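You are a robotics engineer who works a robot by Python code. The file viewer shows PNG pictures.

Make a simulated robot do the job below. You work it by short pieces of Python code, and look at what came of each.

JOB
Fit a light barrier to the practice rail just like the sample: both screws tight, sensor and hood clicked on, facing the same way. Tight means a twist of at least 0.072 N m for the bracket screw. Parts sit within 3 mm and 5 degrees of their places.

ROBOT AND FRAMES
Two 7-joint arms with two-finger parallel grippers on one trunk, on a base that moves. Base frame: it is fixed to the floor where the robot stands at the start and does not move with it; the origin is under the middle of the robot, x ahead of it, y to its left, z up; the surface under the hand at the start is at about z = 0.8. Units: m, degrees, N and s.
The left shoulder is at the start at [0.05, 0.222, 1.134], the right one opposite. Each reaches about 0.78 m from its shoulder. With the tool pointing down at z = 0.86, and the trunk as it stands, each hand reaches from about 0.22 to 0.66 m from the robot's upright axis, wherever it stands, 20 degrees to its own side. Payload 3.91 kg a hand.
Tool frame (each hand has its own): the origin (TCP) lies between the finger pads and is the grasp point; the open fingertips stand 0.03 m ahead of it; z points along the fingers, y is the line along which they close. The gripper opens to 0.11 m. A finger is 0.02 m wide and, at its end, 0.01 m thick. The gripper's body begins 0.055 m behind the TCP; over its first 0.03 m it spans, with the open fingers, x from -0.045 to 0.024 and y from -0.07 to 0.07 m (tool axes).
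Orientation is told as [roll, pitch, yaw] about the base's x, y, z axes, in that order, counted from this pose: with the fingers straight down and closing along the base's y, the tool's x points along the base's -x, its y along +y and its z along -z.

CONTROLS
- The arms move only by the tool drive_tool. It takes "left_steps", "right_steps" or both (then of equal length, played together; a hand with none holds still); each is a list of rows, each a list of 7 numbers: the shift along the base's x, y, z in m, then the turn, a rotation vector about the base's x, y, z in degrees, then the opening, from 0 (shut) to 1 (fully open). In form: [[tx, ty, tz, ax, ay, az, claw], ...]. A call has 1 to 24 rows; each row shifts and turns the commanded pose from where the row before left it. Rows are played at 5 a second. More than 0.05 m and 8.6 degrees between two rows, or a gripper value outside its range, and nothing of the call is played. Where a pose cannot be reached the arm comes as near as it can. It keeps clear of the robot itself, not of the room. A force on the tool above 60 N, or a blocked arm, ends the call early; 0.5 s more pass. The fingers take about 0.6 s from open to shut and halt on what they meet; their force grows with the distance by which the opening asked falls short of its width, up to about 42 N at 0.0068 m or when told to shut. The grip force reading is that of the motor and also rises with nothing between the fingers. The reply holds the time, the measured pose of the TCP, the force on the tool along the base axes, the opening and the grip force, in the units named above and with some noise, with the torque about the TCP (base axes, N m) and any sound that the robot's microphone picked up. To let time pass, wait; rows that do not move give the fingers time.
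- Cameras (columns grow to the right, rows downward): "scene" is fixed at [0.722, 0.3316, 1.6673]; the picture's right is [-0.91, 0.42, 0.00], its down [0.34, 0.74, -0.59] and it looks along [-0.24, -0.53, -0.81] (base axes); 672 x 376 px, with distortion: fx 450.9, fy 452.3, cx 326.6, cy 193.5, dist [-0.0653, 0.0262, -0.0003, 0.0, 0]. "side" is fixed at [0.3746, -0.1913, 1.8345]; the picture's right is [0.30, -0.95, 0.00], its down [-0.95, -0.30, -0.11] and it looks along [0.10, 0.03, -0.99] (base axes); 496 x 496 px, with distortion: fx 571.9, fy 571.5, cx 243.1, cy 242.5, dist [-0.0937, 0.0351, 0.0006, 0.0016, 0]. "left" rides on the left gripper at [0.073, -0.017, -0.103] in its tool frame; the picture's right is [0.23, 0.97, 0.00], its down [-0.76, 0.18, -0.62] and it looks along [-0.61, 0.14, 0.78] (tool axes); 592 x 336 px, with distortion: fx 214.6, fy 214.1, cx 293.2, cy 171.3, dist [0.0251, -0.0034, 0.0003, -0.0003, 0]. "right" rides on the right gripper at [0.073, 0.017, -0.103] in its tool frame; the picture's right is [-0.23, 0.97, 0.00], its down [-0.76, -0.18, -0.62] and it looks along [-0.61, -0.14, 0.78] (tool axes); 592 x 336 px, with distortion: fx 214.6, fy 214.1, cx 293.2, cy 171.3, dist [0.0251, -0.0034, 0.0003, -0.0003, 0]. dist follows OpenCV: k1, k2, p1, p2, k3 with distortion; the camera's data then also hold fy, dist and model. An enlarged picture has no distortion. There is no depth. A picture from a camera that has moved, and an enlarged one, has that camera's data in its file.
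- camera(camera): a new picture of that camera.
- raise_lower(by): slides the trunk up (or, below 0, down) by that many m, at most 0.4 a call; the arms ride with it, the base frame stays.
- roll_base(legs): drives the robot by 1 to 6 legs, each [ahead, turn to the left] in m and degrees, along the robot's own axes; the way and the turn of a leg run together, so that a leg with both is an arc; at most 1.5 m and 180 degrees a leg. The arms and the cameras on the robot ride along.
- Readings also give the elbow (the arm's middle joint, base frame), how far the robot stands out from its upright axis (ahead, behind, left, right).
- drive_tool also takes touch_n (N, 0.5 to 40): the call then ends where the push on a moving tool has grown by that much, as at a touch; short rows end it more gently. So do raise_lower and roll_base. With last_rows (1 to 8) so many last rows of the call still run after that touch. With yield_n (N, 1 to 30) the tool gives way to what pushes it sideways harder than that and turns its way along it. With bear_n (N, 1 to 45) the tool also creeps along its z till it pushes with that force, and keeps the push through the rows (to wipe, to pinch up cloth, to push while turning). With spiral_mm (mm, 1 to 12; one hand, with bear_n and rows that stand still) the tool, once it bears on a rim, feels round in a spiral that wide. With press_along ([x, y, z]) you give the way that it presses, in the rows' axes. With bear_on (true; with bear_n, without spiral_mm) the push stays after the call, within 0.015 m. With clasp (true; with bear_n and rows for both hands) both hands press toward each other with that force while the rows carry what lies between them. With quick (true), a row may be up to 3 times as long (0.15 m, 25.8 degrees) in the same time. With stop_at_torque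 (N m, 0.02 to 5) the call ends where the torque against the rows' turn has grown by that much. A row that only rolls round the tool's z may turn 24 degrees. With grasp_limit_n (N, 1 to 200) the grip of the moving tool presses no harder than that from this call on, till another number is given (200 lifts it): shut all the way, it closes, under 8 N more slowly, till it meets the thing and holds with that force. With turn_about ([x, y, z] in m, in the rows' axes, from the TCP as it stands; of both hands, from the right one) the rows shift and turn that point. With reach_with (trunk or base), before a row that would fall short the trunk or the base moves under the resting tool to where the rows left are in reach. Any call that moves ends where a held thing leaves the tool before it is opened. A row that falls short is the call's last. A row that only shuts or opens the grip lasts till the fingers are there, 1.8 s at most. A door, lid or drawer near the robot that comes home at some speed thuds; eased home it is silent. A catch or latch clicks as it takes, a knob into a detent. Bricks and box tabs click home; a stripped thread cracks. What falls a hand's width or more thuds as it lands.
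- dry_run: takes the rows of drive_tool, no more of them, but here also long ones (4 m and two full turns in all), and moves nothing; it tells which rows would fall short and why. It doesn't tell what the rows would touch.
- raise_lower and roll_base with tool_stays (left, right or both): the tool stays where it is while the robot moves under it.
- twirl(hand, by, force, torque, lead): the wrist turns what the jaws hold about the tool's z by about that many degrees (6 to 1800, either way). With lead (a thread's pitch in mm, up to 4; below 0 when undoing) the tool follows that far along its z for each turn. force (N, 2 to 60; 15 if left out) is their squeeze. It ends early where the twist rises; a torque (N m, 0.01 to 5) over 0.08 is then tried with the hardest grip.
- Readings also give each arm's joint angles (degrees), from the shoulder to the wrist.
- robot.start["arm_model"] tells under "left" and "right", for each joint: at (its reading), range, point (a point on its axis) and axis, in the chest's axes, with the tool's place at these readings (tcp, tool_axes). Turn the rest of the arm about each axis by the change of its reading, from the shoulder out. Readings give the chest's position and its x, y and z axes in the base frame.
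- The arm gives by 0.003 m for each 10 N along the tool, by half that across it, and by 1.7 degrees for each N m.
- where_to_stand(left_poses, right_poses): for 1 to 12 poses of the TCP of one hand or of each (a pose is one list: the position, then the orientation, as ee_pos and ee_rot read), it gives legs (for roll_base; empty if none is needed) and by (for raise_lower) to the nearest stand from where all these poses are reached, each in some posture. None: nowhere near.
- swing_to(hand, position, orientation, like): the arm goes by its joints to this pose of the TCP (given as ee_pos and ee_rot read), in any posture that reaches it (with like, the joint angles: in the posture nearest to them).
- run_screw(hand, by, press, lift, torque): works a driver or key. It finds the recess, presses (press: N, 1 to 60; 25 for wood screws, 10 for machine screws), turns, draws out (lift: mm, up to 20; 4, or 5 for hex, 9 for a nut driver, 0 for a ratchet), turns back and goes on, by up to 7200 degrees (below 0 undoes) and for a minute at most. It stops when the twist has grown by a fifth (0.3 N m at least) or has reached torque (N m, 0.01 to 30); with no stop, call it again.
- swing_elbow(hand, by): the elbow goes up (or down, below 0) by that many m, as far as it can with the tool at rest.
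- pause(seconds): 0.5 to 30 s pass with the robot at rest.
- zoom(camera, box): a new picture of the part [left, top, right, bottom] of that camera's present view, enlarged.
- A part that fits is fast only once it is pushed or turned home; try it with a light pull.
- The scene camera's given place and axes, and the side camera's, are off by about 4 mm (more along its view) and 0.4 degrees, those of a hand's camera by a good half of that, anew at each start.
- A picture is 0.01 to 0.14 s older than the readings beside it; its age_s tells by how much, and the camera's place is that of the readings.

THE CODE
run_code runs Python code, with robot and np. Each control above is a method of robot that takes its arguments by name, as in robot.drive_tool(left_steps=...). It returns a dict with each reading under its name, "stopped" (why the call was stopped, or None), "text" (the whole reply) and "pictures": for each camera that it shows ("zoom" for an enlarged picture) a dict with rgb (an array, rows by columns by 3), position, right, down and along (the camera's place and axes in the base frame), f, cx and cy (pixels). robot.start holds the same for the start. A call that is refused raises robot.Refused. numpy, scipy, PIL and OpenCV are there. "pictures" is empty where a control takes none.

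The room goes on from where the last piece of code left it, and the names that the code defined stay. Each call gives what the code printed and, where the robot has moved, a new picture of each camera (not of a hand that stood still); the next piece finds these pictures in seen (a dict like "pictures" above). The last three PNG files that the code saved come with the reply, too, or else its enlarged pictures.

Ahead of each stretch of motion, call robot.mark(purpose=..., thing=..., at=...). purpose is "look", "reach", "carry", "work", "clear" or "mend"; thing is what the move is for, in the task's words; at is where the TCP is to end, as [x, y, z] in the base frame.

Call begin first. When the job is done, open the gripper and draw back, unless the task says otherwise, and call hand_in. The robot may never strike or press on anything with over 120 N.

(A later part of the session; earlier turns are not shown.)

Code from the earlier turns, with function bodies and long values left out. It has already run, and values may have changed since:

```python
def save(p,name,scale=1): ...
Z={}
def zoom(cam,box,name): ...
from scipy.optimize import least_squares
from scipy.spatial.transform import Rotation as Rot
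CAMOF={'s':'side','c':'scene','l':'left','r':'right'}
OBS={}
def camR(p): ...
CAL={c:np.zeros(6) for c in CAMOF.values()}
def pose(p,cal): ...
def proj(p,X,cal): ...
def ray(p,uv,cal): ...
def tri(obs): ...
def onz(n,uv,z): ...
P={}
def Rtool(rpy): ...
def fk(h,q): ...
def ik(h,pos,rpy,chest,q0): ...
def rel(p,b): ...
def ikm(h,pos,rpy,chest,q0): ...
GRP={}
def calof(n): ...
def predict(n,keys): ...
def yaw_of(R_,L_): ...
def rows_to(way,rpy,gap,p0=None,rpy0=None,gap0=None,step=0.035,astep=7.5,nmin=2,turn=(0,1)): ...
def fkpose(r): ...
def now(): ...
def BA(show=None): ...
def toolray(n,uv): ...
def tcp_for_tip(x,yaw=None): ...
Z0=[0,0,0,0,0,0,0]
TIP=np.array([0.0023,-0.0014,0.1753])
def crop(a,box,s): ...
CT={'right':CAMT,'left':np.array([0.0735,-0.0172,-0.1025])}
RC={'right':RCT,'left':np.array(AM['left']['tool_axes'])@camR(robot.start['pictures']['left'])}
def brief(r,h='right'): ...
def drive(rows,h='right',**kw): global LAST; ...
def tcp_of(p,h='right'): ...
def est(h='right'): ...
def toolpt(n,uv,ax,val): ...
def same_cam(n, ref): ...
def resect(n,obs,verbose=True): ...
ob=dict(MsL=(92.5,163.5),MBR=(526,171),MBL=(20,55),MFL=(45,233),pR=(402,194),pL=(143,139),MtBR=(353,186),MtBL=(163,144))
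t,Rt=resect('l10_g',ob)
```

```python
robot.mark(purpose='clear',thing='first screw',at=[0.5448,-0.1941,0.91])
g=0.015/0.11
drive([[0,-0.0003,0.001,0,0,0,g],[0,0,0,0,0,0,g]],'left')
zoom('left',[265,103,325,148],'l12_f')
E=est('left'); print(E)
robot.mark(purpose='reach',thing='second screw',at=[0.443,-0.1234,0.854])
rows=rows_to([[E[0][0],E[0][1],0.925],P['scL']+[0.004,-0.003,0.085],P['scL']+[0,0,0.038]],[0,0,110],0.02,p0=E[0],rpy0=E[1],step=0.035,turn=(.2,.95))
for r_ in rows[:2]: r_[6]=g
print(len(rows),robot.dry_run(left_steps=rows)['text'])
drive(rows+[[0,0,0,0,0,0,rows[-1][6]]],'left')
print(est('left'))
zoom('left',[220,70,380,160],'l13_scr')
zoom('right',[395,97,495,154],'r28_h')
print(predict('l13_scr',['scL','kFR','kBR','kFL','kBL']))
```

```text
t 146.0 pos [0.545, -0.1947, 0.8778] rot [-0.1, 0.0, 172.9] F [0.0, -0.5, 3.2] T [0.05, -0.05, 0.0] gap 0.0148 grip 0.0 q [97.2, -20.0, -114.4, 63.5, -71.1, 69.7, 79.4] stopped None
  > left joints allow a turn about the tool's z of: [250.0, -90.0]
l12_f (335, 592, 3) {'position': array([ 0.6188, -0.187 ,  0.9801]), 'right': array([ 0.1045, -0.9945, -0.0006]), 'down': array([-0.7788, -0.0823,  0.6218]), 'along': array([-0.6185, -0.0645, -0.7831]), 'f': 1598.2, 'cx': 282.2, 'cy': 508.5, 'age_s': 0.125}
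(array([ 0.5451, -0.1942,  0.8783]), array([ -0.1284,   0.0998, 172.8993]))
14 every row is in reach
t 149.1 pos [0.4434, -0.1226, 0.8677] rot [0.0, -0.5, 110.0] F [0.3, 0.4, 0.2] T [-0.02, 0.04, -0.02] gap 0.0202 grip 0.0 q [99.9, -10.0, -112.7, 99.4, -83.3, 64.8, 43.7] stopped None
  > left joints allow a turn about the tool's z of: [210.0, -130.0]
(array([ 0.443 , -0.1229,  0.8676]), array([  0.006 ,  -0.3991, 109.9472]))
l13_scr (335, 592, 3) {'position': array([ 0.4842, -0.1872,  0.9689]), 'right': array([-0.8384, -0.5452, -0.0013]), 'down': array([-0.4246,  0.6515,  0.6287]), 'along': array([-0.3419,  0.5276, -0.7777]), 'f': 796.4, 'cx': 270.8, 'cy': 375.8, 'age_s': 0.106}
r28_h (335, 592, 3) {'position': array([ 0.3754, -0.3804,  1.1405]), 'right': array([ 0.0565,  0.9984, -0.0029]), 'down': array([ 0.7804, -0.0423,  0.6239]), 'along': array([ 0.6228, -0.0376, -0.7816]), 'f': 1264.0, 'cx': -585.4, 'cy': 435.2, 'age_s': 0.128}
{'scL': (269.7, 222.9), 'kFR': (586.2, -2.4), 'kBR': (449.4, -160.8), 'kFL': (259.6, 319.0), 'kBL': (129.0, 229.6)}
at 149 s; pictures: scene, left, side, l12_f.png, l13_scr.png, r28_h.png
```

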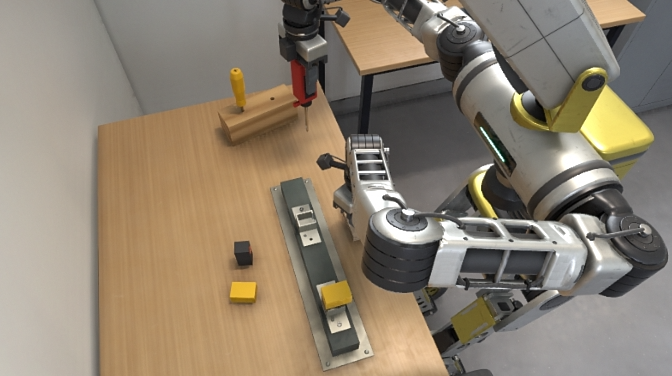

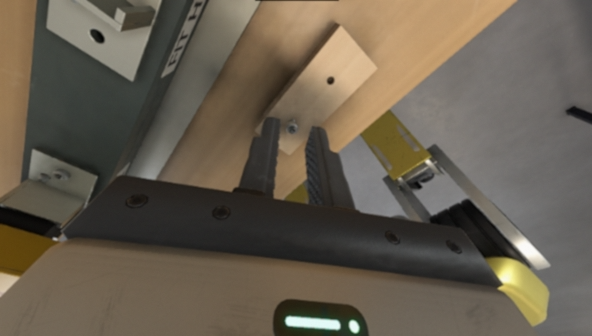

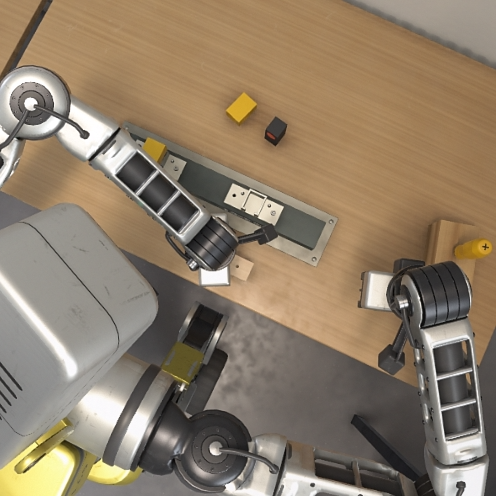

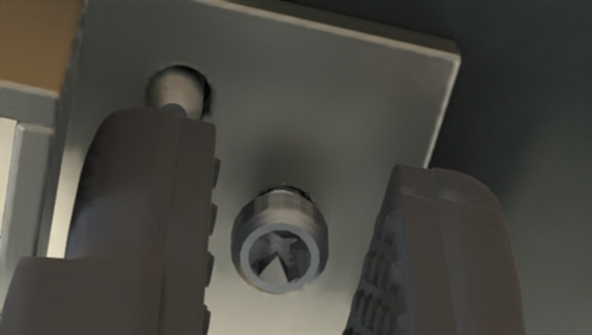

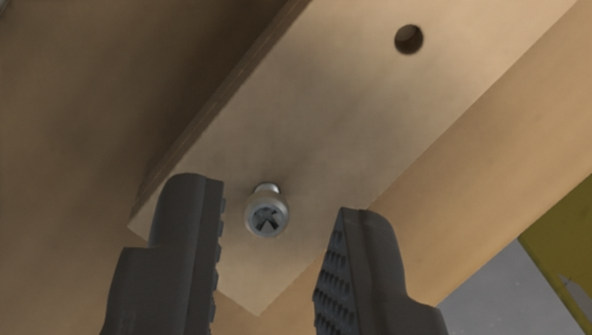

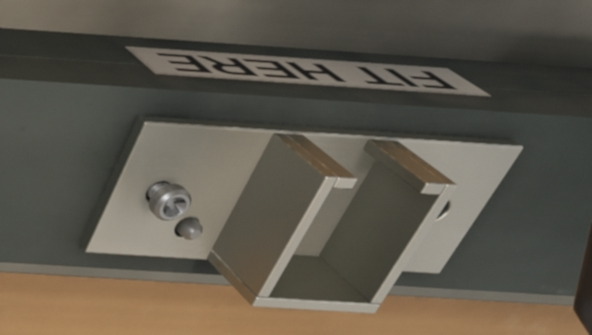

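```python
t,Rt=resect('l13_scr',dict(scL=(266,220),kFL=(257,316),kBL=(126,226)))
s=Rt.T@(P['scL']-t); print(s)
d=Rt@(s-[0.0005,0,0.024]); print(d)
g=0.02/0.11
drive([[float(d[0]),float(d[1]),float(d[2]*.4),0,0.3,0,g],[0,0,float(d[2]*.4),0,0,0,g],[0,0,float(d[2]*.2),0,0,0,g]],'left')
print(est('left'))
zoom('left',[245,100,345,160],'l14_scr')
drive([Z0],'left',grasp_limit_n=20)
E=est('left')
robot.mark(purpose='carry',thing='second screw',at=[0.554,-0.119,0.878])
SE=np.array([0.001,0.0002,0.042])
tgt=P['hL']+[0,0,0.0035+0.004]-Rtool([0,0,110])@SE; print(tgt)
rows=rows_to([E[0]+[0,0,0.035],E[0]+[0.01,0,0.062],[tgt[0],tgt[1],0.914],tgt],[0,0,110],0,p0=E[0],rpy0=E[1],step=0.025)
print(len(rows),robot.dry_run(left_steps=rows)['text'])
drive(rows+[Z0],'left')
print(est('left'))
zoom('left',[215,40,415,153],'l15_g')
zoom('left',[265,103,325,148],'l15_f')
print(predict('l15_g',['MsL','MBL','MFL','MFR','pL','MtBR','MtBL','labTL','labTR']))
```

```text
l13 [ 0.6  0.6 -0. ] [-0.01  0.01 -0.  ] [[0.4, -0.4], [-0.2, 0.1], [-0.1, 0.5]]
[ 0.001  -0.001   0.0372]
[ 0.0011 -0.0001 -0.0132]
t 150.0 pos [0.4451, -0.1249, 0.8538] rot [0.0, -0.5, 110.1] F [-1.1, 1.1, 0.1] T [-0.01, 0.01, 0.01] gap 0.0202 grip 0.0 q [98.4, -10.6, -114.2, 98.2, -84.6, 63.8, 43.6] stopped None
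  > left joints allow a turn about the tool's z of: [210.0, -130.0]
(array([ 0.445 , -0.124 ,  0.8542]), array([ -0.0589,  -0.4188, 110.0285]))
l14_scr (335, 592, 3) {'position': array([ 0.4862, -0.1878,  0.9556]), 'right': array([-0.8373, -0.5468, -0.0024]), 'down': array([-0.4261,  0.6497,  0.6295]), 'along': array([-0.3426,  0.5281, -0.777 ]), 'f': 1197.0, 'cx': 285.7, 'cy': 397.7, 'age_s': 0.109}
t 151.0 pos [0.4449, -0.1246, 0.8537] rot [0.6, -0.3, 109.9] F [-0.7, -0.8, 0.6] T [-0.04, 0.03, -0.02] gap 0.0079 grip 29.2 q [98.1, -10.3, -114.1, 98.3, -84.4, 63.6, 43.1] stopped None
  > left_mean force: [-0.15, 0.11, 0.23]
  > right_mean force: [0.1, -0.01, -3.22]
  > left joints allow a turn about the tool's z of: [210.0, -130.0]
[ 0.5544 -0.1187  0.8901]
10 every row is in reach
t 153.3 pos [0.5554, -0.1173, 0.8897] rot [-0.1, 0.1, 110.4] F [0.5, 0.2, -0.2] T [0.01, 0.0, -0.04] gap 0.0079 grip 29.0 q [98.4, -3.2, -110.3, 84.1, -79.1, 70.4, 22.2] stopped None
  > left joints allow a turn about the tool's z of: [190.0, -170.0]
(array([ 0.5547, -0.1177,  0.8905]), array([ -0.1753,   0.155 , 110.3707]))
l15_g (335, 592, 3) {'position': array([ 0.5959, -0.181 ,  0.9928]), 'right': array([-0.8341, -0.5516, -0.0027]), 'down': array([-0.4339,  0.6533,  0.6204]), 'along': array([-0.3403,  0.5186, -0.7843]), 'f': 638.9, 'cx': 231.8, 'cy': 388.7, 'age_s': 0.124}
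l15_f (335, 592, 3) {'position': array([ 0.5959, -0.181 ,  0.9928]), 'right': array([-0.8341, -0.5516, -0.0027]), 'down': array([-0.4339,  0.6533,  0.6204]), 'along': array([-0.3403,  0.5186, -0.7843]), 'f': 1598.2, 'cx': 282.2, 'cy': 508.5, 'age_s': 0.124}
{'MsL': (236.5, 247.8), 'MBL': (148.6, 234.5), 'MFL': (260.6, 318.7), 'MFR': (594.7, -4.7), 'pL': (238.7, 195.8), 'MtBR': (363.3, 25.4), 'MtBL': (238.9, 168.3), 'labTL': (288.2, 299.0), 'labTR': (566.4, 34.3)}
at 153 s; pictures: scene, left, side, l14_scr.png, l15_g.png, l15_f.png
```

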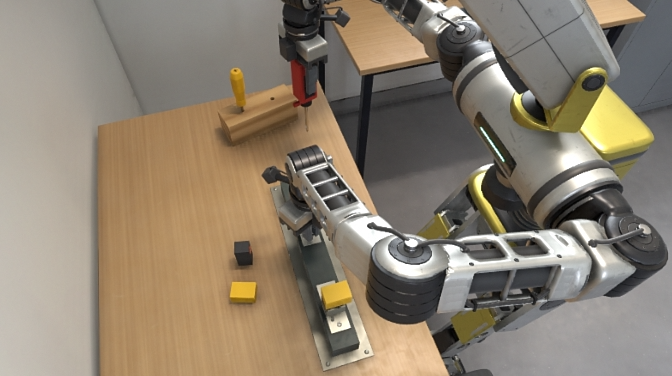

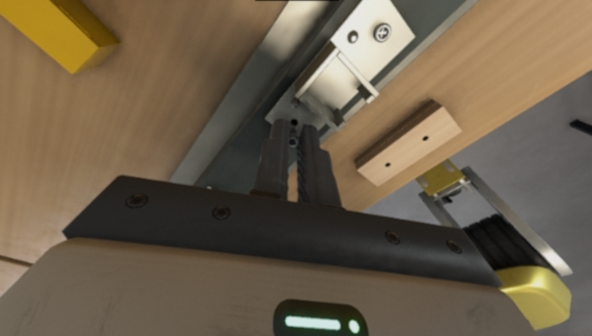

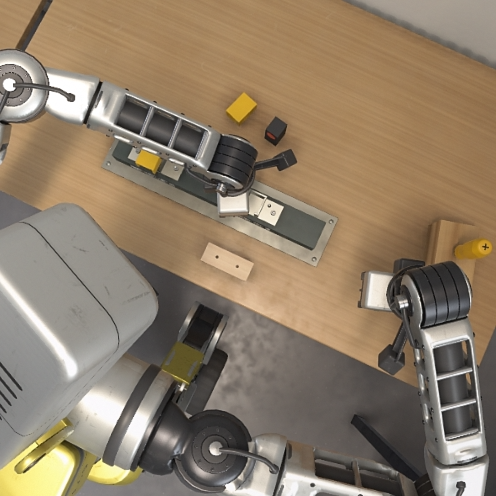

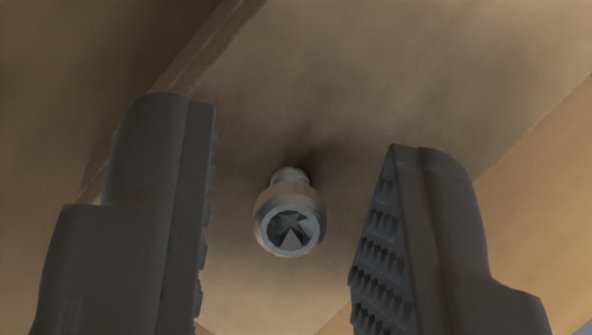

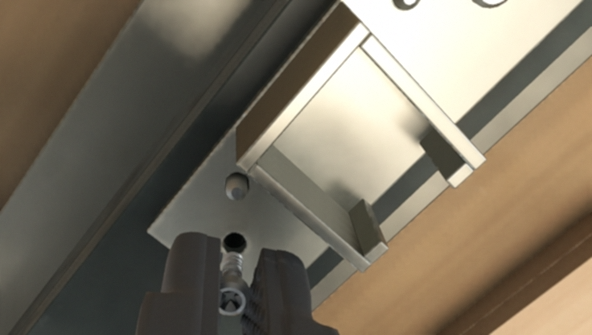

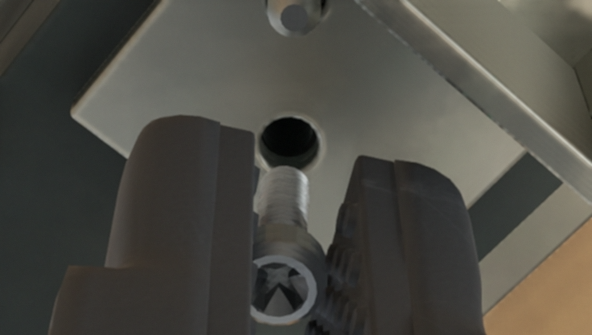

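```python
t,Rt=resect('l15_g',dict(MsL=(235,243.3),MBL=(147,231),pL=(236.5,192.5),MtBR=(361,21),MtBL=(237,165)))
hl=Rt.T@(P['MsL']-t); hr_=Rt.T@(P['hL']-t)
en=toolpt('l15_f',(283,188),2,0.042)
print(t,hl,hr_,toolpt('l15_f',(280,290),2,0.024),en,toolpt('l15_f',(290.5,144.5),2,hl[2]))
d=Rt@np.r_[((hl+hr_)/2-en)[:2],0]; print(d)
drive([[float(d[0]),float(d[1]),-0.001,0.1,-0.1,0,0],[0,0,-0.0015,0,0,0,0]],'left')
print(est('left'))
zoom('left',[215,40,415,153],'l16_g')
zoom('left',[265,103,325,148],'l16_f')
```

```text
l15 [ 0.4  0.8 -0.2] [-0.02  0.01 -0.  ] [[-0.1, 1.2], [0.1, 0.2], [0.5, -0.2], [-0.2, 0.0], [-0.1, -0.8]]
[ 0.5541 -0.118   0.8907] [0.0021 0.0005 0.046 ] [0.0017 0.0004 0.05  ] [-0.0015  0.0003  0.024 ] [-0.0004  0.0003  0.042 ] [0.0024 0.0004 0.046 ]
[ 0.0007 -0.0022  0.    ]
t 154.0 pos [0.5544, -0.121, 0.8879] rot [-0.3, 0.2, 110.5] F [0.0, 0.9, -0.6] T [0.04, 0.01, 0.02] gap 0.0079 grip 29.1 q [98.0, -3.8, -110.5, 83.2, -79.3, 70.3, 22.0] stopped None
  > left joints allow a turn about the tool's z of: [190.0, -160.0]
(array([ 0.5553, -0.1206,  0.888 ]), array([ -0.218 ,   0.1753, 110.3508]))
l16_g (335, 592, 3) {'position': array([ 0.597 , -0.184 ,  0.9902]), 'right': array([-0.8345, -0.551 , -0.0016]), 'down': array([-0.4331,  0.6542,  0.62  ]), 'along': array([-0.3405,  0.5181, -0.7846]), 'f': 638.9, 'cx': 231.8, 'cy': 388.7, 'age_s': 0.127}
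l16_f (335, 592, 3) {'position': array([ 0.597 , -0.184 ,  0.9902]), 'right': array([-0.8345, -0.551 , -0.0016]), 'down': array([-0.4331,  0.6542,  0.62  ]), 'along': array([-0.3405,  0.5181, -0.7846]), 'f': 1598.2, 'cx': 282.2, 'cy': 508.5, 'age_s': 0.127}
at 154 s; pictures: scene, left, side, l16_g.png, l16_f.png
```

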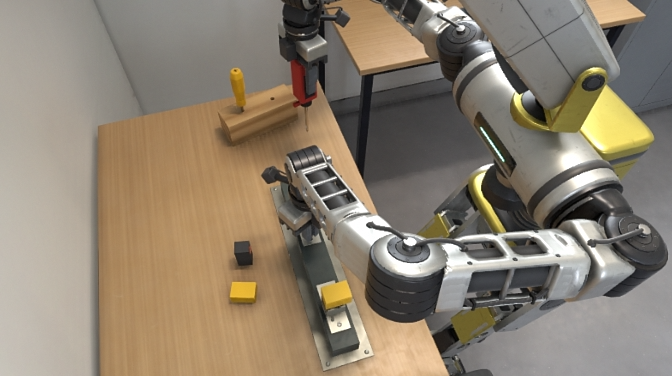

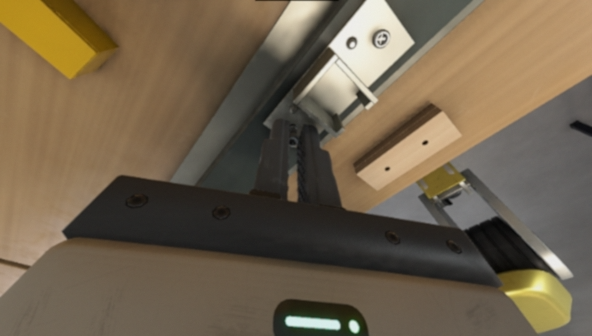

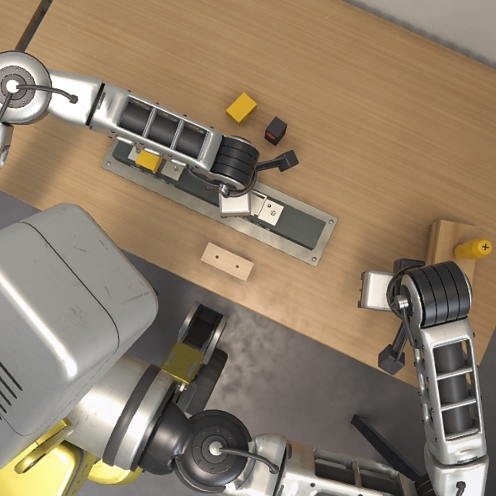

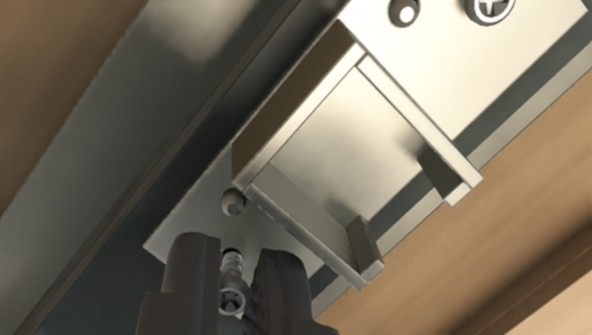

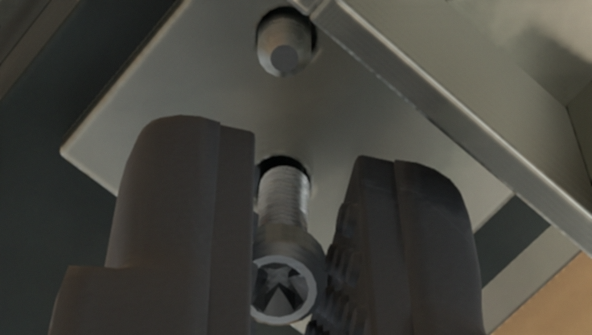

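```python
drive([Z0]*7,'left',bear_n=3)
print(est('left'))
zoom('left',[215,40,415,153],'l17_g')
zoom('left',[265,103,325,148],'l17_f')
```

```text
t 155.6 pos [0.5554, -0.1208, 0.884] rot [-0.1, 0.2, 110.3] F [-0.2, 1.0, 3.8] T [0.02, 0.03, 0.02] gap 0.0079 grip 29.2 q [97.4, -3.9, -110.8, 83.0, -79.6, 69.9, 22.0] stopped None
  > left_mean force: [-0.08, 0.14, 1.72]
  > right_mean force: [0.08, 0.07, -3.29]
  > left joints allow a turn about the tool's z of: [190.0, -160.0]
(array([ 0.5548, -0.1211,  0.8837]), array([ -0.1013,   0.1726, 110.4063]))
l17_g (335, 592, 3) {'position': array([ 0.596 , -0.1857,  0.9867]), 'right': array([-0.8337, -0.5522, -0.0009]), 'down': array([-0.4337,  0.6536,  0.6202]), 'along': array([-0.3419,  0.5174, -0.7844]), 'f': 638.9, 'cx': 231.8, 'cy': 388.7, 'age_s': 0.101}
l17_f (335, 592, 3) {'position': array([ 0.596 , -0.1857,  0.9867]), 'right': array([-0.8337, -0.5522, -0.0009]), 'down': array([-0.4337,  0.6536,  0.6202]), 'along': array([-0.3419,  0.5174, -0.7844]), 'f': 1598.2, 'cx': 282.2, 'cy': 508.5, 'age_s': 0.101}
at 156 s; pictures: scene, left, side, l17_g.png, l17_f.png
```

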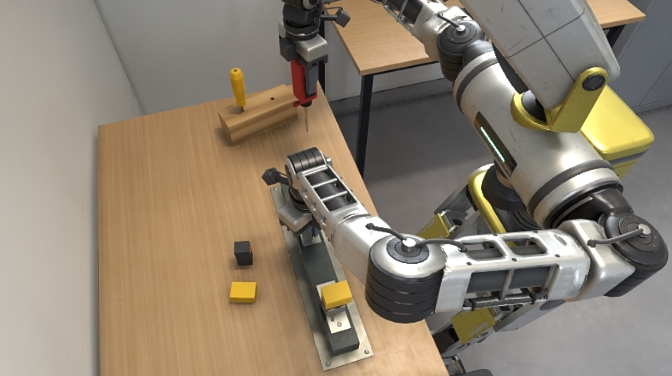

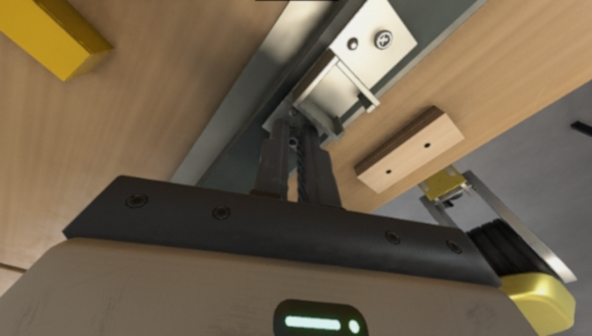

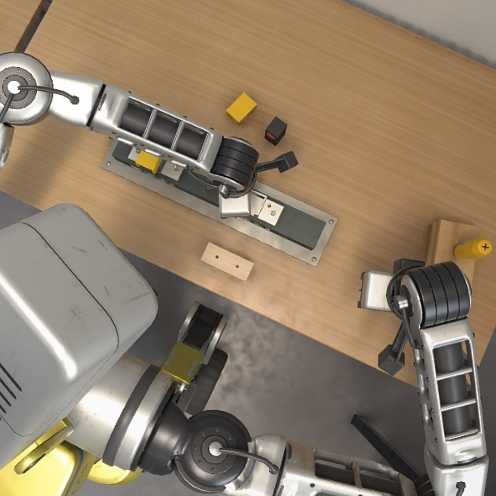

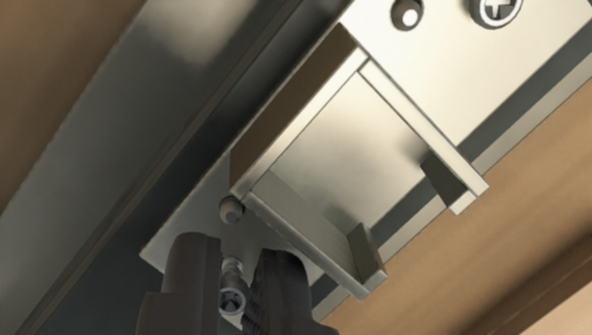

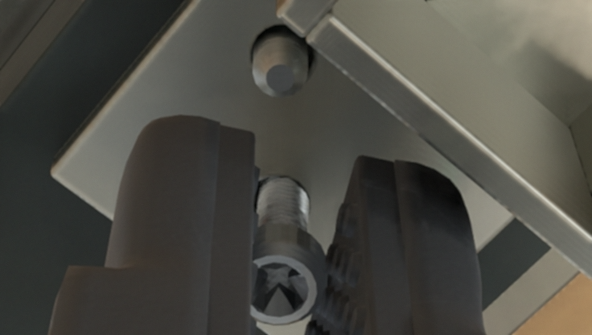

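```python
t,Rt=resect('l17_g',dict(MBL=(139,255),pL=(231.5,216.5),MtBR=(359,44),MtBL=(229,192)))
print(t,Rt.T@(P['MsL']-t),Rt.T@(P['hL']-t))
drive([[0.0001,0.0008,0,0,0,0,0]]+[Z0]*6,'left',bear_n=3)
print(est('left'))
zoom('left',[215,40,415,153],'l18_g')
zoom('left',[265,103,325,148],'l18_f')
```

```text
l17 [-1.   0.9  2.5] [-0.   -0.02  0.01] [[-0.4, -0.4], [-0.5, -0.5], [-0.3, 1.4], [0.9, -0.6]]
[ 0.5542 -0.1206  0.8825] [-0.0005 -0.0004  0.0379] [-0.0009 -0.0005  0.0418]
t 157.4 pos [0.5558, -0.1214, 0.8754] rot [-0.2, 0.2, 110.3] F [0.8, 0.0, 0.8] T [0.03, 0.02, -0.01] gap 0.0079 grip 29.0 q [96.8, -4.0, -111.3, 82.9, -80.2, 69.3, 22.1] stopped None
  > left_mean force: [0.08, -0.21, 0.05]
  > right_mean force: [0.18, -0.01, -3.15]
  > left joints allow a turn about the tool's z of: [190.0, -160.0]
(array([ 0.5549, -0.1203,  0.8765]), array([ -0.1427,   0.1994, 110.2732]))
l18_g (335, 592, 3) {'position': array([ 0.5951, -0.1829,  0.9787]), 'right': array([-0.8357, -0.5492, -0.0015]), 'down': array([-0.4315,  0.655 ,  0.6203]), 'along': array([-0.3397,  0.5191, -0.7843]), 'f': 638.9, 'cx': 231.8, 'cy': 388.7, 'age_s': 0.109}
l18_f (335, 592, 3) {'position': array([ 0.5951, -0.1829,  0.9787]), 'right': array([-0.8357, -0.5492, -0.0015]), 'down': array([-0.4315,  0.655 ,  0.6203]), 'along': array([-0.3397,  0.5191, -0.7843]), 'f': 1598.2, 'cx': 282.2, 'cy': 508.5, 'age_s': 0.109}
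at 157 s; pictures: scene, left, side, l18_g.png, l18_f.png
```

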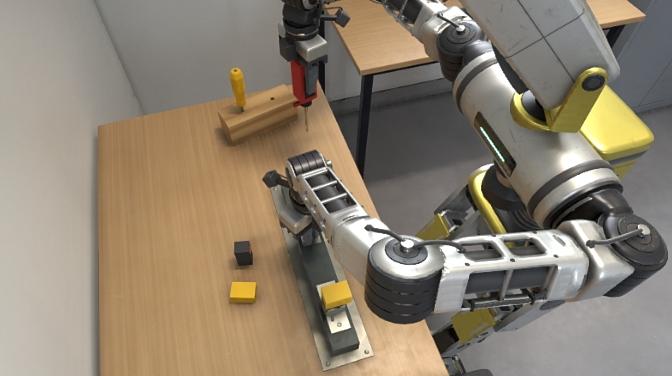

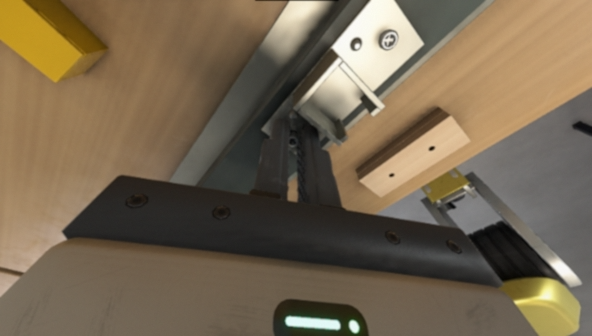

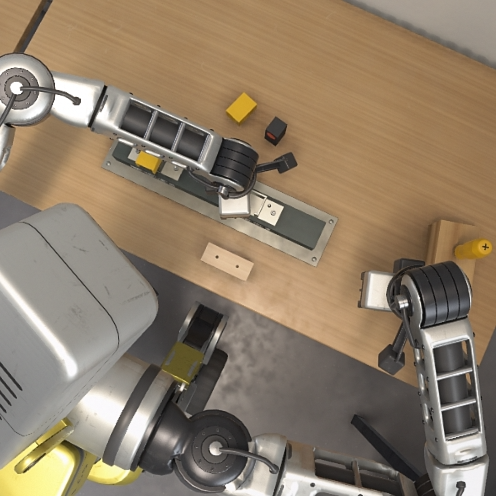

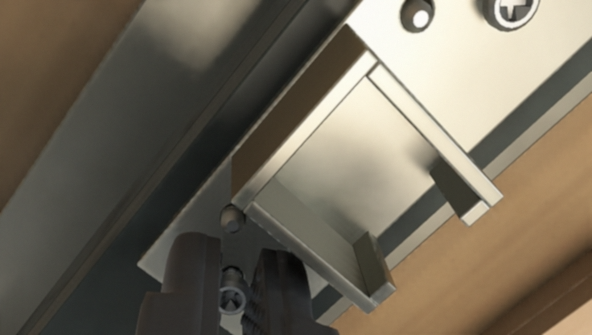

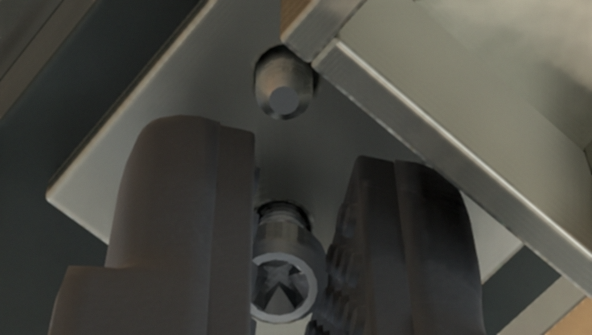

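```python
robot.mark(purpose='clear',thing='second screw',at=[0.53,0.15,1.05])
g=0.015/0.11
drive([[0,0,0,0,0,0,g]],'left')
zoom('left',[265,103,325,148],'l19_f')
EL=est('left');ER=est('right');print(EL,ER)
rl=rows_to([EL[0]+[0,0,0.13],[0.53,0.15,1.05]],[0,0,160],0.015,p0=EL[0],rpy0=EL[1],step=0.047,turn=(.2,1))
YAW=-7
tgt=tcp_for_tip([0.5447,-0.195,0.862]); print(tgt)
rr=rows_to([[0.52,-0.24,1.055],[tgt[0],tgt[1],1.052],tgt],[0,0,YAW],0,p0=ER[0],rpy0=ER[1],step=0.04)
rr=[Z0]*5+rr+[Z0]; n=max(len(rl),len(rr)); rl+= [[0,0,0,0,0,0,g]]*(n-len(rl)); rr+=[Z0]*(n-len(rr))
print(n,robot.dry_run(left_steps=rl,right_steps=rr)['text'])
print(np.round(EL[0]+np.cumsum(np.array(rl)[:,:3],0),3)[:8])
```

```text
t 158.0 pos [0.5561, -0.1201, 0.8759] rot [-0.2, 0.1, 110.3] F [0.0, -0.7, -0.4] T [-0.03, 0.0, 0.03] gap 0.015 grip 0.0 q [96.8, -3.9, -111.4, 83.0, -80.2, 69.3, 22.0] stopped None
  > left_mean force: [0.14, 0.32, 0.15]
  > right_mean force: [0.21, -0.08, -3.37]
  > left joints allow a turn about the tool's z of: [190.0, -160.0]
l19_f (335, 592, 3) {'position': array([ 0.597 , -0.1831,  0.978 ]), 'right': array([-0.8339, -0.5518, -0.0022]), 'down': array([-0.4335,  0.6527,  0.6212]), 'along': array([-0.3414,  0.5191, -0.7836]), 'f': 1598.2, 'cx': 282.2, 'cy': 508.5, 'age_s': 0.112}
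(array([ 0.5554, -0.1195,  0.8762]), array([ -0.1656,   0.1102, 110.3235])) (array([ 0.4503, -0.3849,  1.0393]), array([-0.0721, -0.0056,  9.9121]))
[ 0.5472 -0.1939  1.0373]
14 every row is in reach
[[ 0.555 -0.12   0.89 ]
 [ 0.555 -0.12   0.923]
 [ 0.555 -0.116  0.965]
 [ 0.553 -0.093  0.999]
 [ 0.549 -0.055  1.017]
 [ 0.545 -0.013  1.024]
 [ 0.541  0.029  1.03 ]
 [ 0.538  0.07   1.037]]
at 158 s; pictures: scene, left, side, l19_f.png
```

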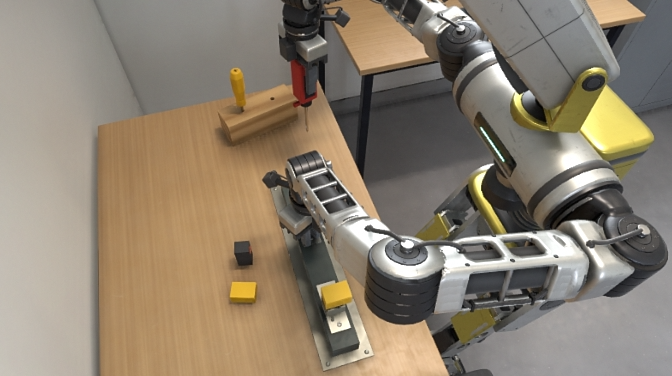

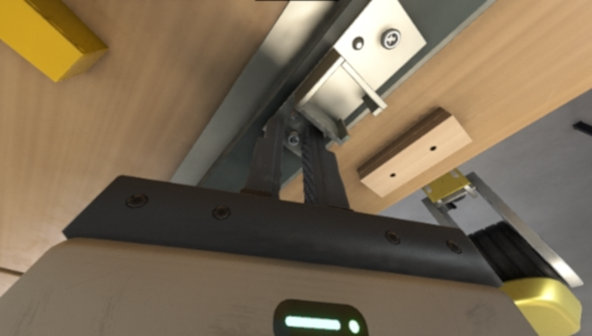

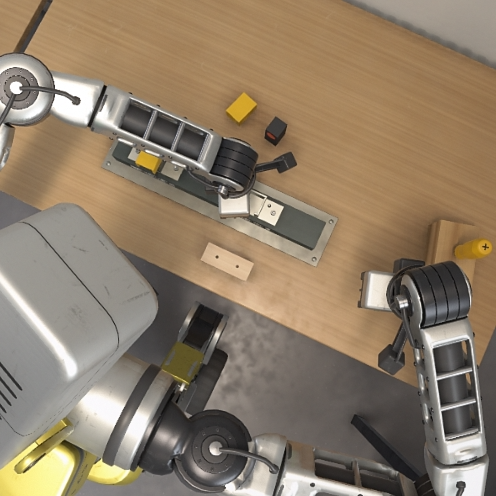

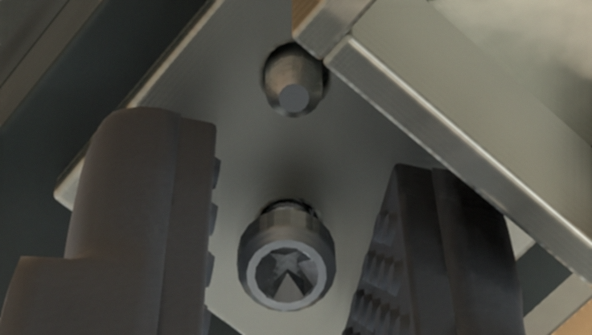

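```python
robot.mark(purpose='reach',thing='first screw',at=[float(x) for x in tgt])
LAST=robot.drive_tool(left_steps=rl,right_steps=rr); brief(LAST,'left'); brief(LAST)
print(est())
zoom('right',[255,45,395,124],'r29_t')
zoom('scene',[272,192,336,250],'c_t29')
p=robot.camera(camera='left')['pictures']['left']
u=proj(p,(P['MsR']+P['MsL'])/2+[0,0,0.01],CAL['left']);print(u)
LB=[int(u[0])-45,max(0,int(u[1])-28),int(u[0])+55,max(0,int(u[1])-28)+56]
zoom('left',LB,'l20_t')
print(predict('r29_t',OBS['s_br2']),predict('l20_t',OBS['s_br2']))
```

```text
t 161.2 pos [0.5279, 0.1488, 1.0505] rot [0.1, -0.2, 159.8] F [0.2, -1.1, -0.9] T [0.0, -0.02, 0.01] gap 0.015 grip 0.1 q [125.9, 51.4, -107.9, 125.9, -65.9, 86.4, 58.0] stopped None
  > left joints allow a turn about the tool's z of: [230.0, -130.0]
  > right joints allow a turn about the tool's z of: [290.0, -60.0]
t 161.2 pos [0.5488, -0.1928, 1.0375] rot [-0.1, 0.1, -7.0] F [1.9, -0.5, -2.9] T [-0.02, 0.02, 0.0] gap 0.0419 grip 42.0 q [95.7, 43.4, -79.2, 111.0, -80.6, 102.3, -111.9] stopped None
  > left joints allow a turn about the tool's z of: [230.0, -130.0]
  > right joints allow a turn about the tool's z of: [290.0, -60.0]
(array([ 0.5484, -0.1928,  1.0377]), array([-0.0703,  0.1063, -6.9622]))
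r29_t (335, 592, 3) {'position': array([ 0.4783, -0.1673,  1.1395]), 'right': array([ 0.3445,  0.9388, -0.0016]), 'down': array([ 0.735 , -0.2686,  0.6225]), 'along': array([ 0.584 , -0.2156, -0.7826]), 'f': 911.7, 'cx': 161.7, 'cy': 534.1, 'age_s': 0.115}
c_t29 (378, 672, 3) {'position': array([0.722 , 0.3316, 1.6673]), 'right': array([-0.9093,  0.4162,  0.    ]), 'down': array([ 0.3369,  0.7362, -0.587 ]), 'along': array([-0.2443, -0.5337, -0.8096]), 'f': 2940.7, 'cx': 483.5, 'cy': 9.4, 'age_s': 0.115}
[560.0186  16.7759]
Traceback (most recent call last):
  File "code67", line 10, in <module>
    zoom('left',LB,'l20_t')
    ~~~~^^^^^^^^^^^^^^^^^^^
  File "code1", line 11, in zoom
    r=robot.zoom(camera=cam,box=box)
Refused: 615 is not a number from 0 to 592
at 161 s; pictures: scene, right, left, side, r29_t.png, c_t29.png
```

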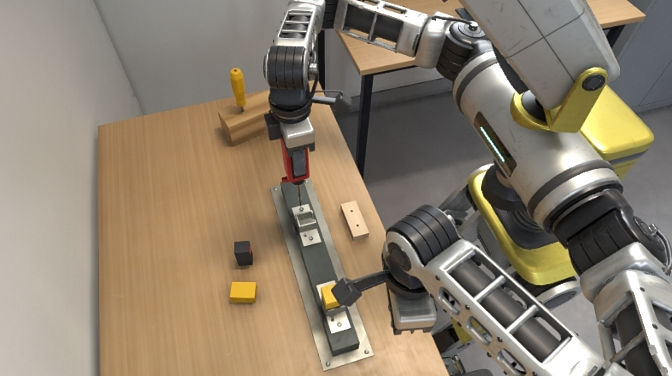

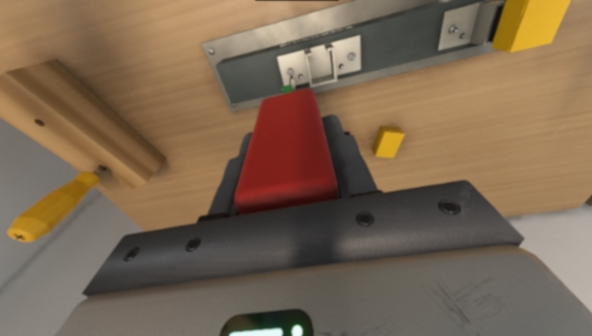

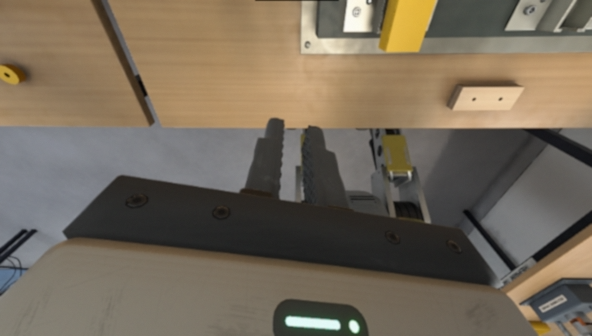

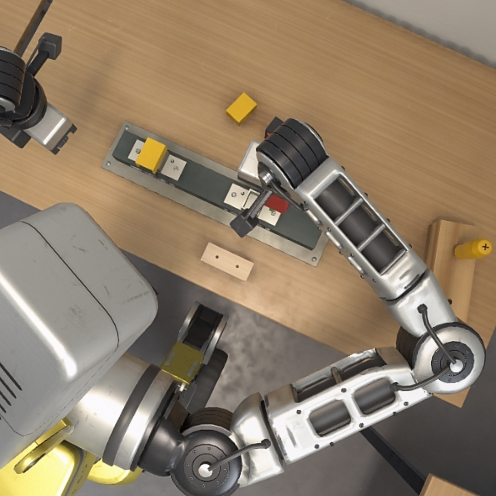

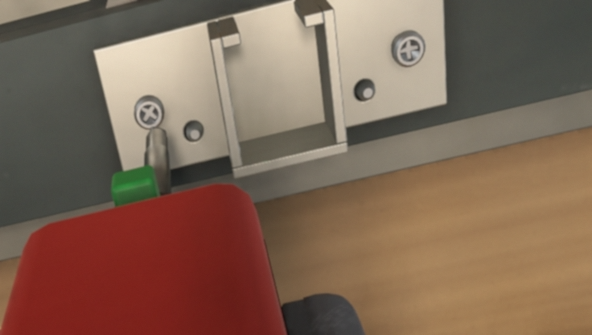

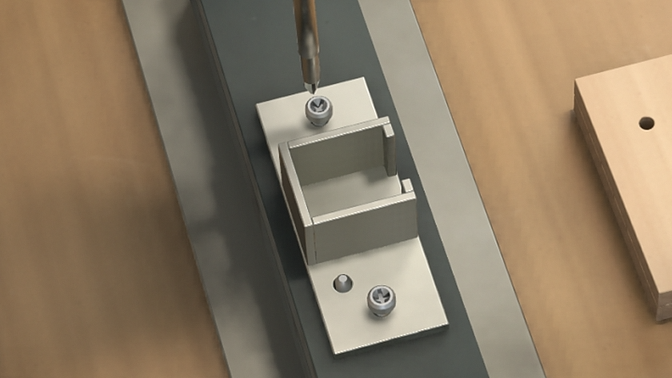

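```python
t,Rt=resect('r29_t',dict(MFR=(94,49.5),MBL=(446.5,103),MtBR=(234,178),MtBL=(347,151),pR=(194,135),pL=(367.5,93.5)))
hR_=tri([('r29_t',(149,114)),('c_t29',(318.7,105.5))]); hL_=tri([('r29_t',(409.7,50)),('c_t29',(381.3,295.7))])
tip=tri([('r29_t',(154.4,129)),('c_t29',(312,93.5))])
print(hR_,hL_,tip,t+Rt@TIP,P['hR'],P['hL'])
```

```text
r29 [0.7 0.  0.1] [-0.    0.01  0.  ] [[-0.8, 0.6], [-0.4, 0.5], [0.8, -0.4], [0.1, 0.6], [0.5, -0.8], [0.1, -0.5]]
[ 0.5448 -0.195   0.8526] [ 0.5545 -0.1198  0.8521] [ 0.547  -0.1941  0.862 ] [ 0.5467 -0.194   0.8616] [ 0.5449 -0.1952  0.8404] [ 0.5545 -0.1197  0.8406]
at 161 s; pictures: none, as the robot has not moved
```

```python
drive([[-0.002,-0.0009,-0.0035,0,0,0,0],Z0])
print(est())
zoom('scene',[282,194,322,226],'c_t30')
zoom('right',[255,45,395,124],'r30_t')
```

```text
t 161.7 pos [0.546, -0.1936, 1.0332] rot [-0.1, 0.1, -7.0] F [0.5, -0.7, -3.1] T [-0.06, 0.02, 0.01] gap 0.0419 grip 42.1 q [95.3, 43.8, -79.3, 111.7, -80.9, 102.0, -111.6] stopped None
  > right joints allow a turn about the tool's z of: [290.0, -60.0]
(array([ 0.5462, -0.1933,  1.0342]), array([-0.046 ,  0.1176, -6.9847]))
c_t30 (378, 672, 3) {'position': array([0.722 , 0.3316, 1.6673]), 'right': array([-0.9093,  0.4162,  0.    ]), 'down': array([ 0.3369,  0.7362, -0.587 ]), 'along': array([-0.2443, -0.5337, -0.8096]), 'f': 5328.1, 'cx': 627.3, 'cy': -6.2, 'age_s': 0.117}
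r30_t (335, 592, 3) {'position': array([ 0.4766, -0.1674,  1.1368]), 'right': array([ 0.3437,  0.9391, -0.0007]), 'down': array([ 0.7355, -0.2688,  0.6219]), 'along': array([ 0.5839, -0.2142, -0.783 ]), 'f': 911.7, 'cx': 161.7, 'cy': 534.1, 'age_s': 0.118}
at 162 s; pictures: scene, right, side, c_t30.png, r30_t.png
```

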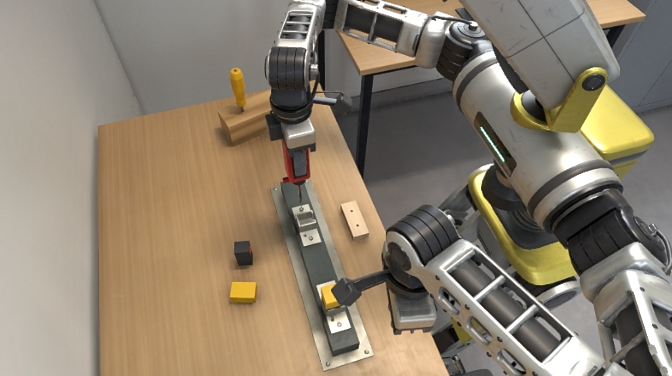

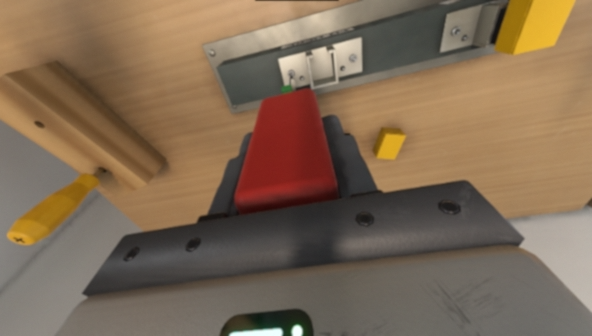

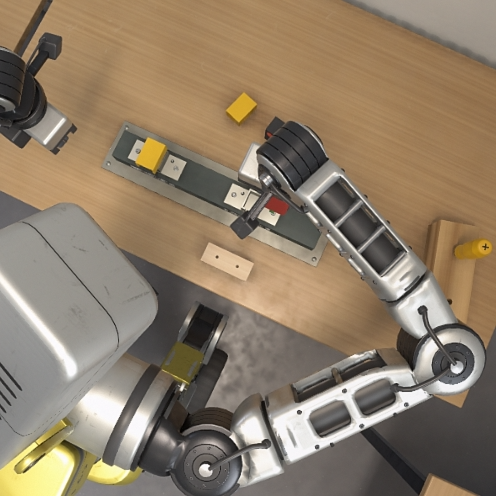

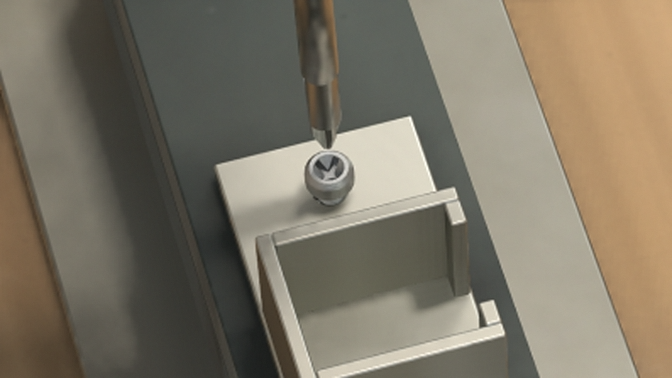

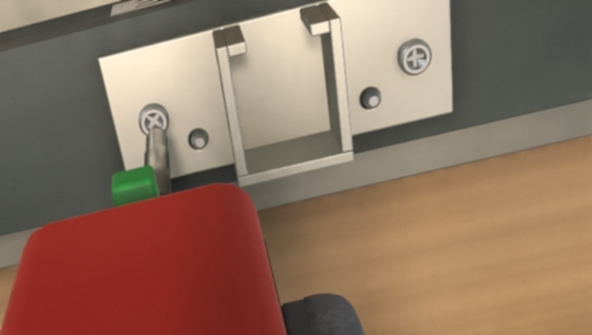

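```python
robot.mark(purpose='work',thing='first screw',at=[0.5465,-0.1935,1.021])
LAST=robot.run_screw(hand='right',by=3600,press=10,lift=4,torque=0.15); brief(LAST)
print(est())
zoom('scene',[282,194,322,226],'c_t31')
zoom('right',[255,45,395,124],'r31_t')
```

```text
t 183.9 pos [0.5453, -0.1939, 1.0185] rot [-0.6, -0.5, -5.3] F [0.1, -0.1, -2.1] T [0.01, -0.02, 0.12] gap 0.0419 grip 42.5 q [93.5, 44.0, -79.9, 113.1, -83.3, 100.9, -112.6] stopped the twist has grown
  > heard: click
  > turned: 0.0
  > stopped: the twist has grown
(array([ 0.5452, -0.1927,  1.0192]), array([-0.5655, -0.3855, -5.3214]))
c_t31 (378, 672, 3) {'position': array([0.722 , 0.3316, 1.6673]), 'right': array([-0.9093,  0.4162,  0.    ]), 'down': array([ 0.3369,  0.7362, -0.587 ]), 'along': array([-0.2443, -0.5337, -0.8096]), 'f': 5328.1, 'cx': 627.3, 'cy': -6.2, 'age_s': 0.116}
r31_t (335, 592, 3) {'position': array([ 0.4736, -0.1676,  1.1199]), 'right': array([ 0.3164,  0.9486, -0.0078]), 'down': array([ 0.7384, -0.2412,  0.6298]), 'along': array([ 0.5955, -0.205 , -0.7767]), 'f': 911.7, 'cx': 161.7, 'cy': 534.1, 'age_s': 0.116}
at 184 s; pictures: scene, right, side, c_t31.png, r31_t.png
```

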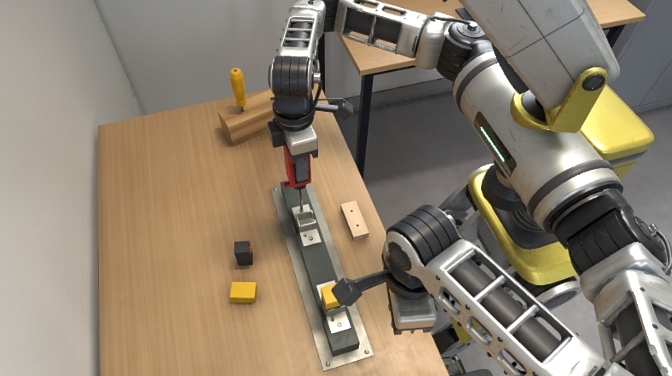

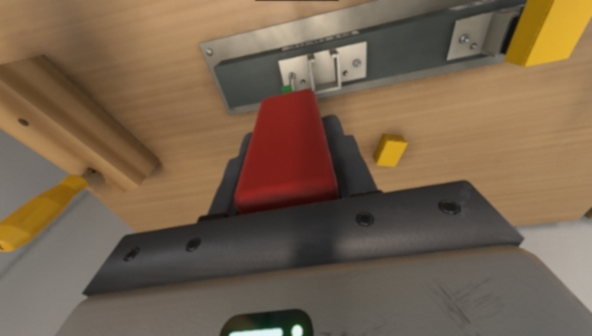

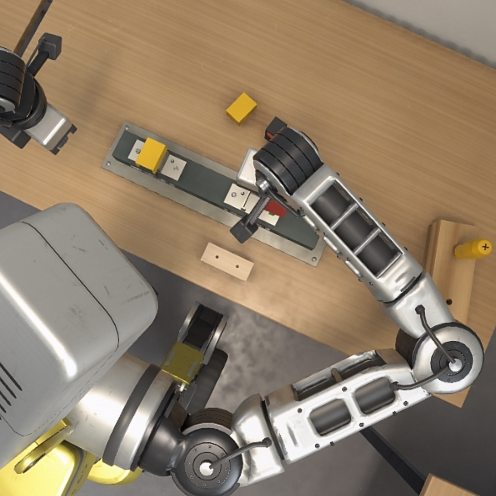

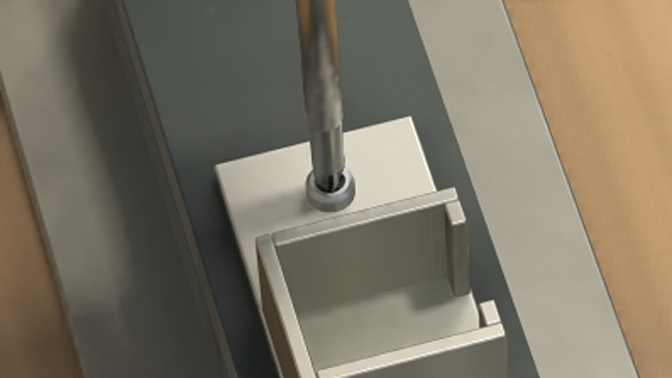

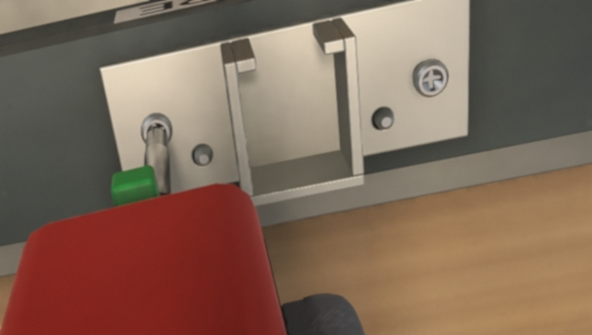

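```python
E=est()
robot.mark(purpose='reach',thing='second screw',at=[0.5559,-0.1181,1.034])
tgt=np.array([0.5559,-0.1184,1.0345])
rows=rows_to([E[0]+[0,0,0.048],[tgt[0],tgt[1],1.067],tgt],[0,0.1,-7],0,p0=E[0],rpy0=E[1],step=0.022,turn=(.1,.8))
print(len(rows),robot.dry_run(right_steps=rows)['text']); print(np.round(E[0]+np.cumsum(np.array(rows)[:,:3],0),3))
drive(rows+[Z0])
print(est())
zoom('scene',[280,198,336,254],'c_t32')
zoom('right',[195,45,335,124],'r32_t')
zoom('left',[495,0,575,45],'l21_t')
print(predict('r32_t',['MFR','MBR','MFL','MtBR','pR','MsR']))
```

```text
9 every row is in reach
[[ 0.545 -0.193  1.026]
 [ 0.545 -0.193  1.041]
 [ 0.546 -0.187  1.059]
 [ 0.549 -0.17   1.067]
 [ 0.551 -0.15   1.067]
 [ 0.554 -0.13   1.067]
 [ 0.556 -0.118  1.053]
 [ 0.556 -0.118  1.039]
 [ 0.556 -0.118  1.034]]
t 186.3 pos [0.556, -0.119, 1.0367] rot [0.0, 0.1, -7.2] F [-0.6, 0.6, -2.9] T [-0.02, 0.02, 0.01] gap 0.0419 grip 41.9 q [98.8, 30.4, -83.1, 106.4, -79.3, 98.7, -103.4] stopped None
  > right joints allow a turn about the tool's z of: [280.0, -70.0]
(array([ 0.556 , -0.1184,  1.0372]), array([ 0.0834,  0.1126, -7.1536]))
c_t32 (378, 672, 3) {'position': array([0.722 , 0.3316, 1.6673]), 'right': array([-0.9093,  0.4162,  0.    ]), 'down': array([ 0.3369,  0.7362, -0.587 ]), 'along': array([-0.2443, -0.5337, -0.8096]), 'f': 3040.0, 'cx': 461.6, 'cy': -30.2, 'age_s': 0.126}
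r32_t (335, 592, 3) {'position': array([ 0.4856, -0.0928,  1.1397]), 'right': array([0.347 , 0.9378, 0.0025]), 'down': array([ 0.7343, -0.2734,  0.6214]), 'along': array([ 0.5835, -0.2138, -0.7835]), 'f': 911.7, 'cx': 414.5, 'cy': 534.1, 'age_s': 0.127}
l21_t (335, 592, 3) {'position': array([0.6027, 0.1381, 1.1516]), 'right': array([-0.1212, -0.9926, -0.0006]), 'down': array([-0.7756,  0.0943,  0.6242]), 'along': array([-0.6195,  0.076 , -0.7813]), 'f': 1609.9, 'cx': -1463.0, 'cy': 1253.5, 'age_s': 0.104}
{'MFR': (109.8, 122.1), 'MBR': (158.3, 240.6), 'MFL': (429.5, 38.9), 'MtBR': (244.7, 243.7), 'pR': (215.8, 199.6), 'MsR': (169.9, 175.1)}
at 186 s; pictures: scene, right, side, c_t32.png, r32_t.png, l21_t.png
```

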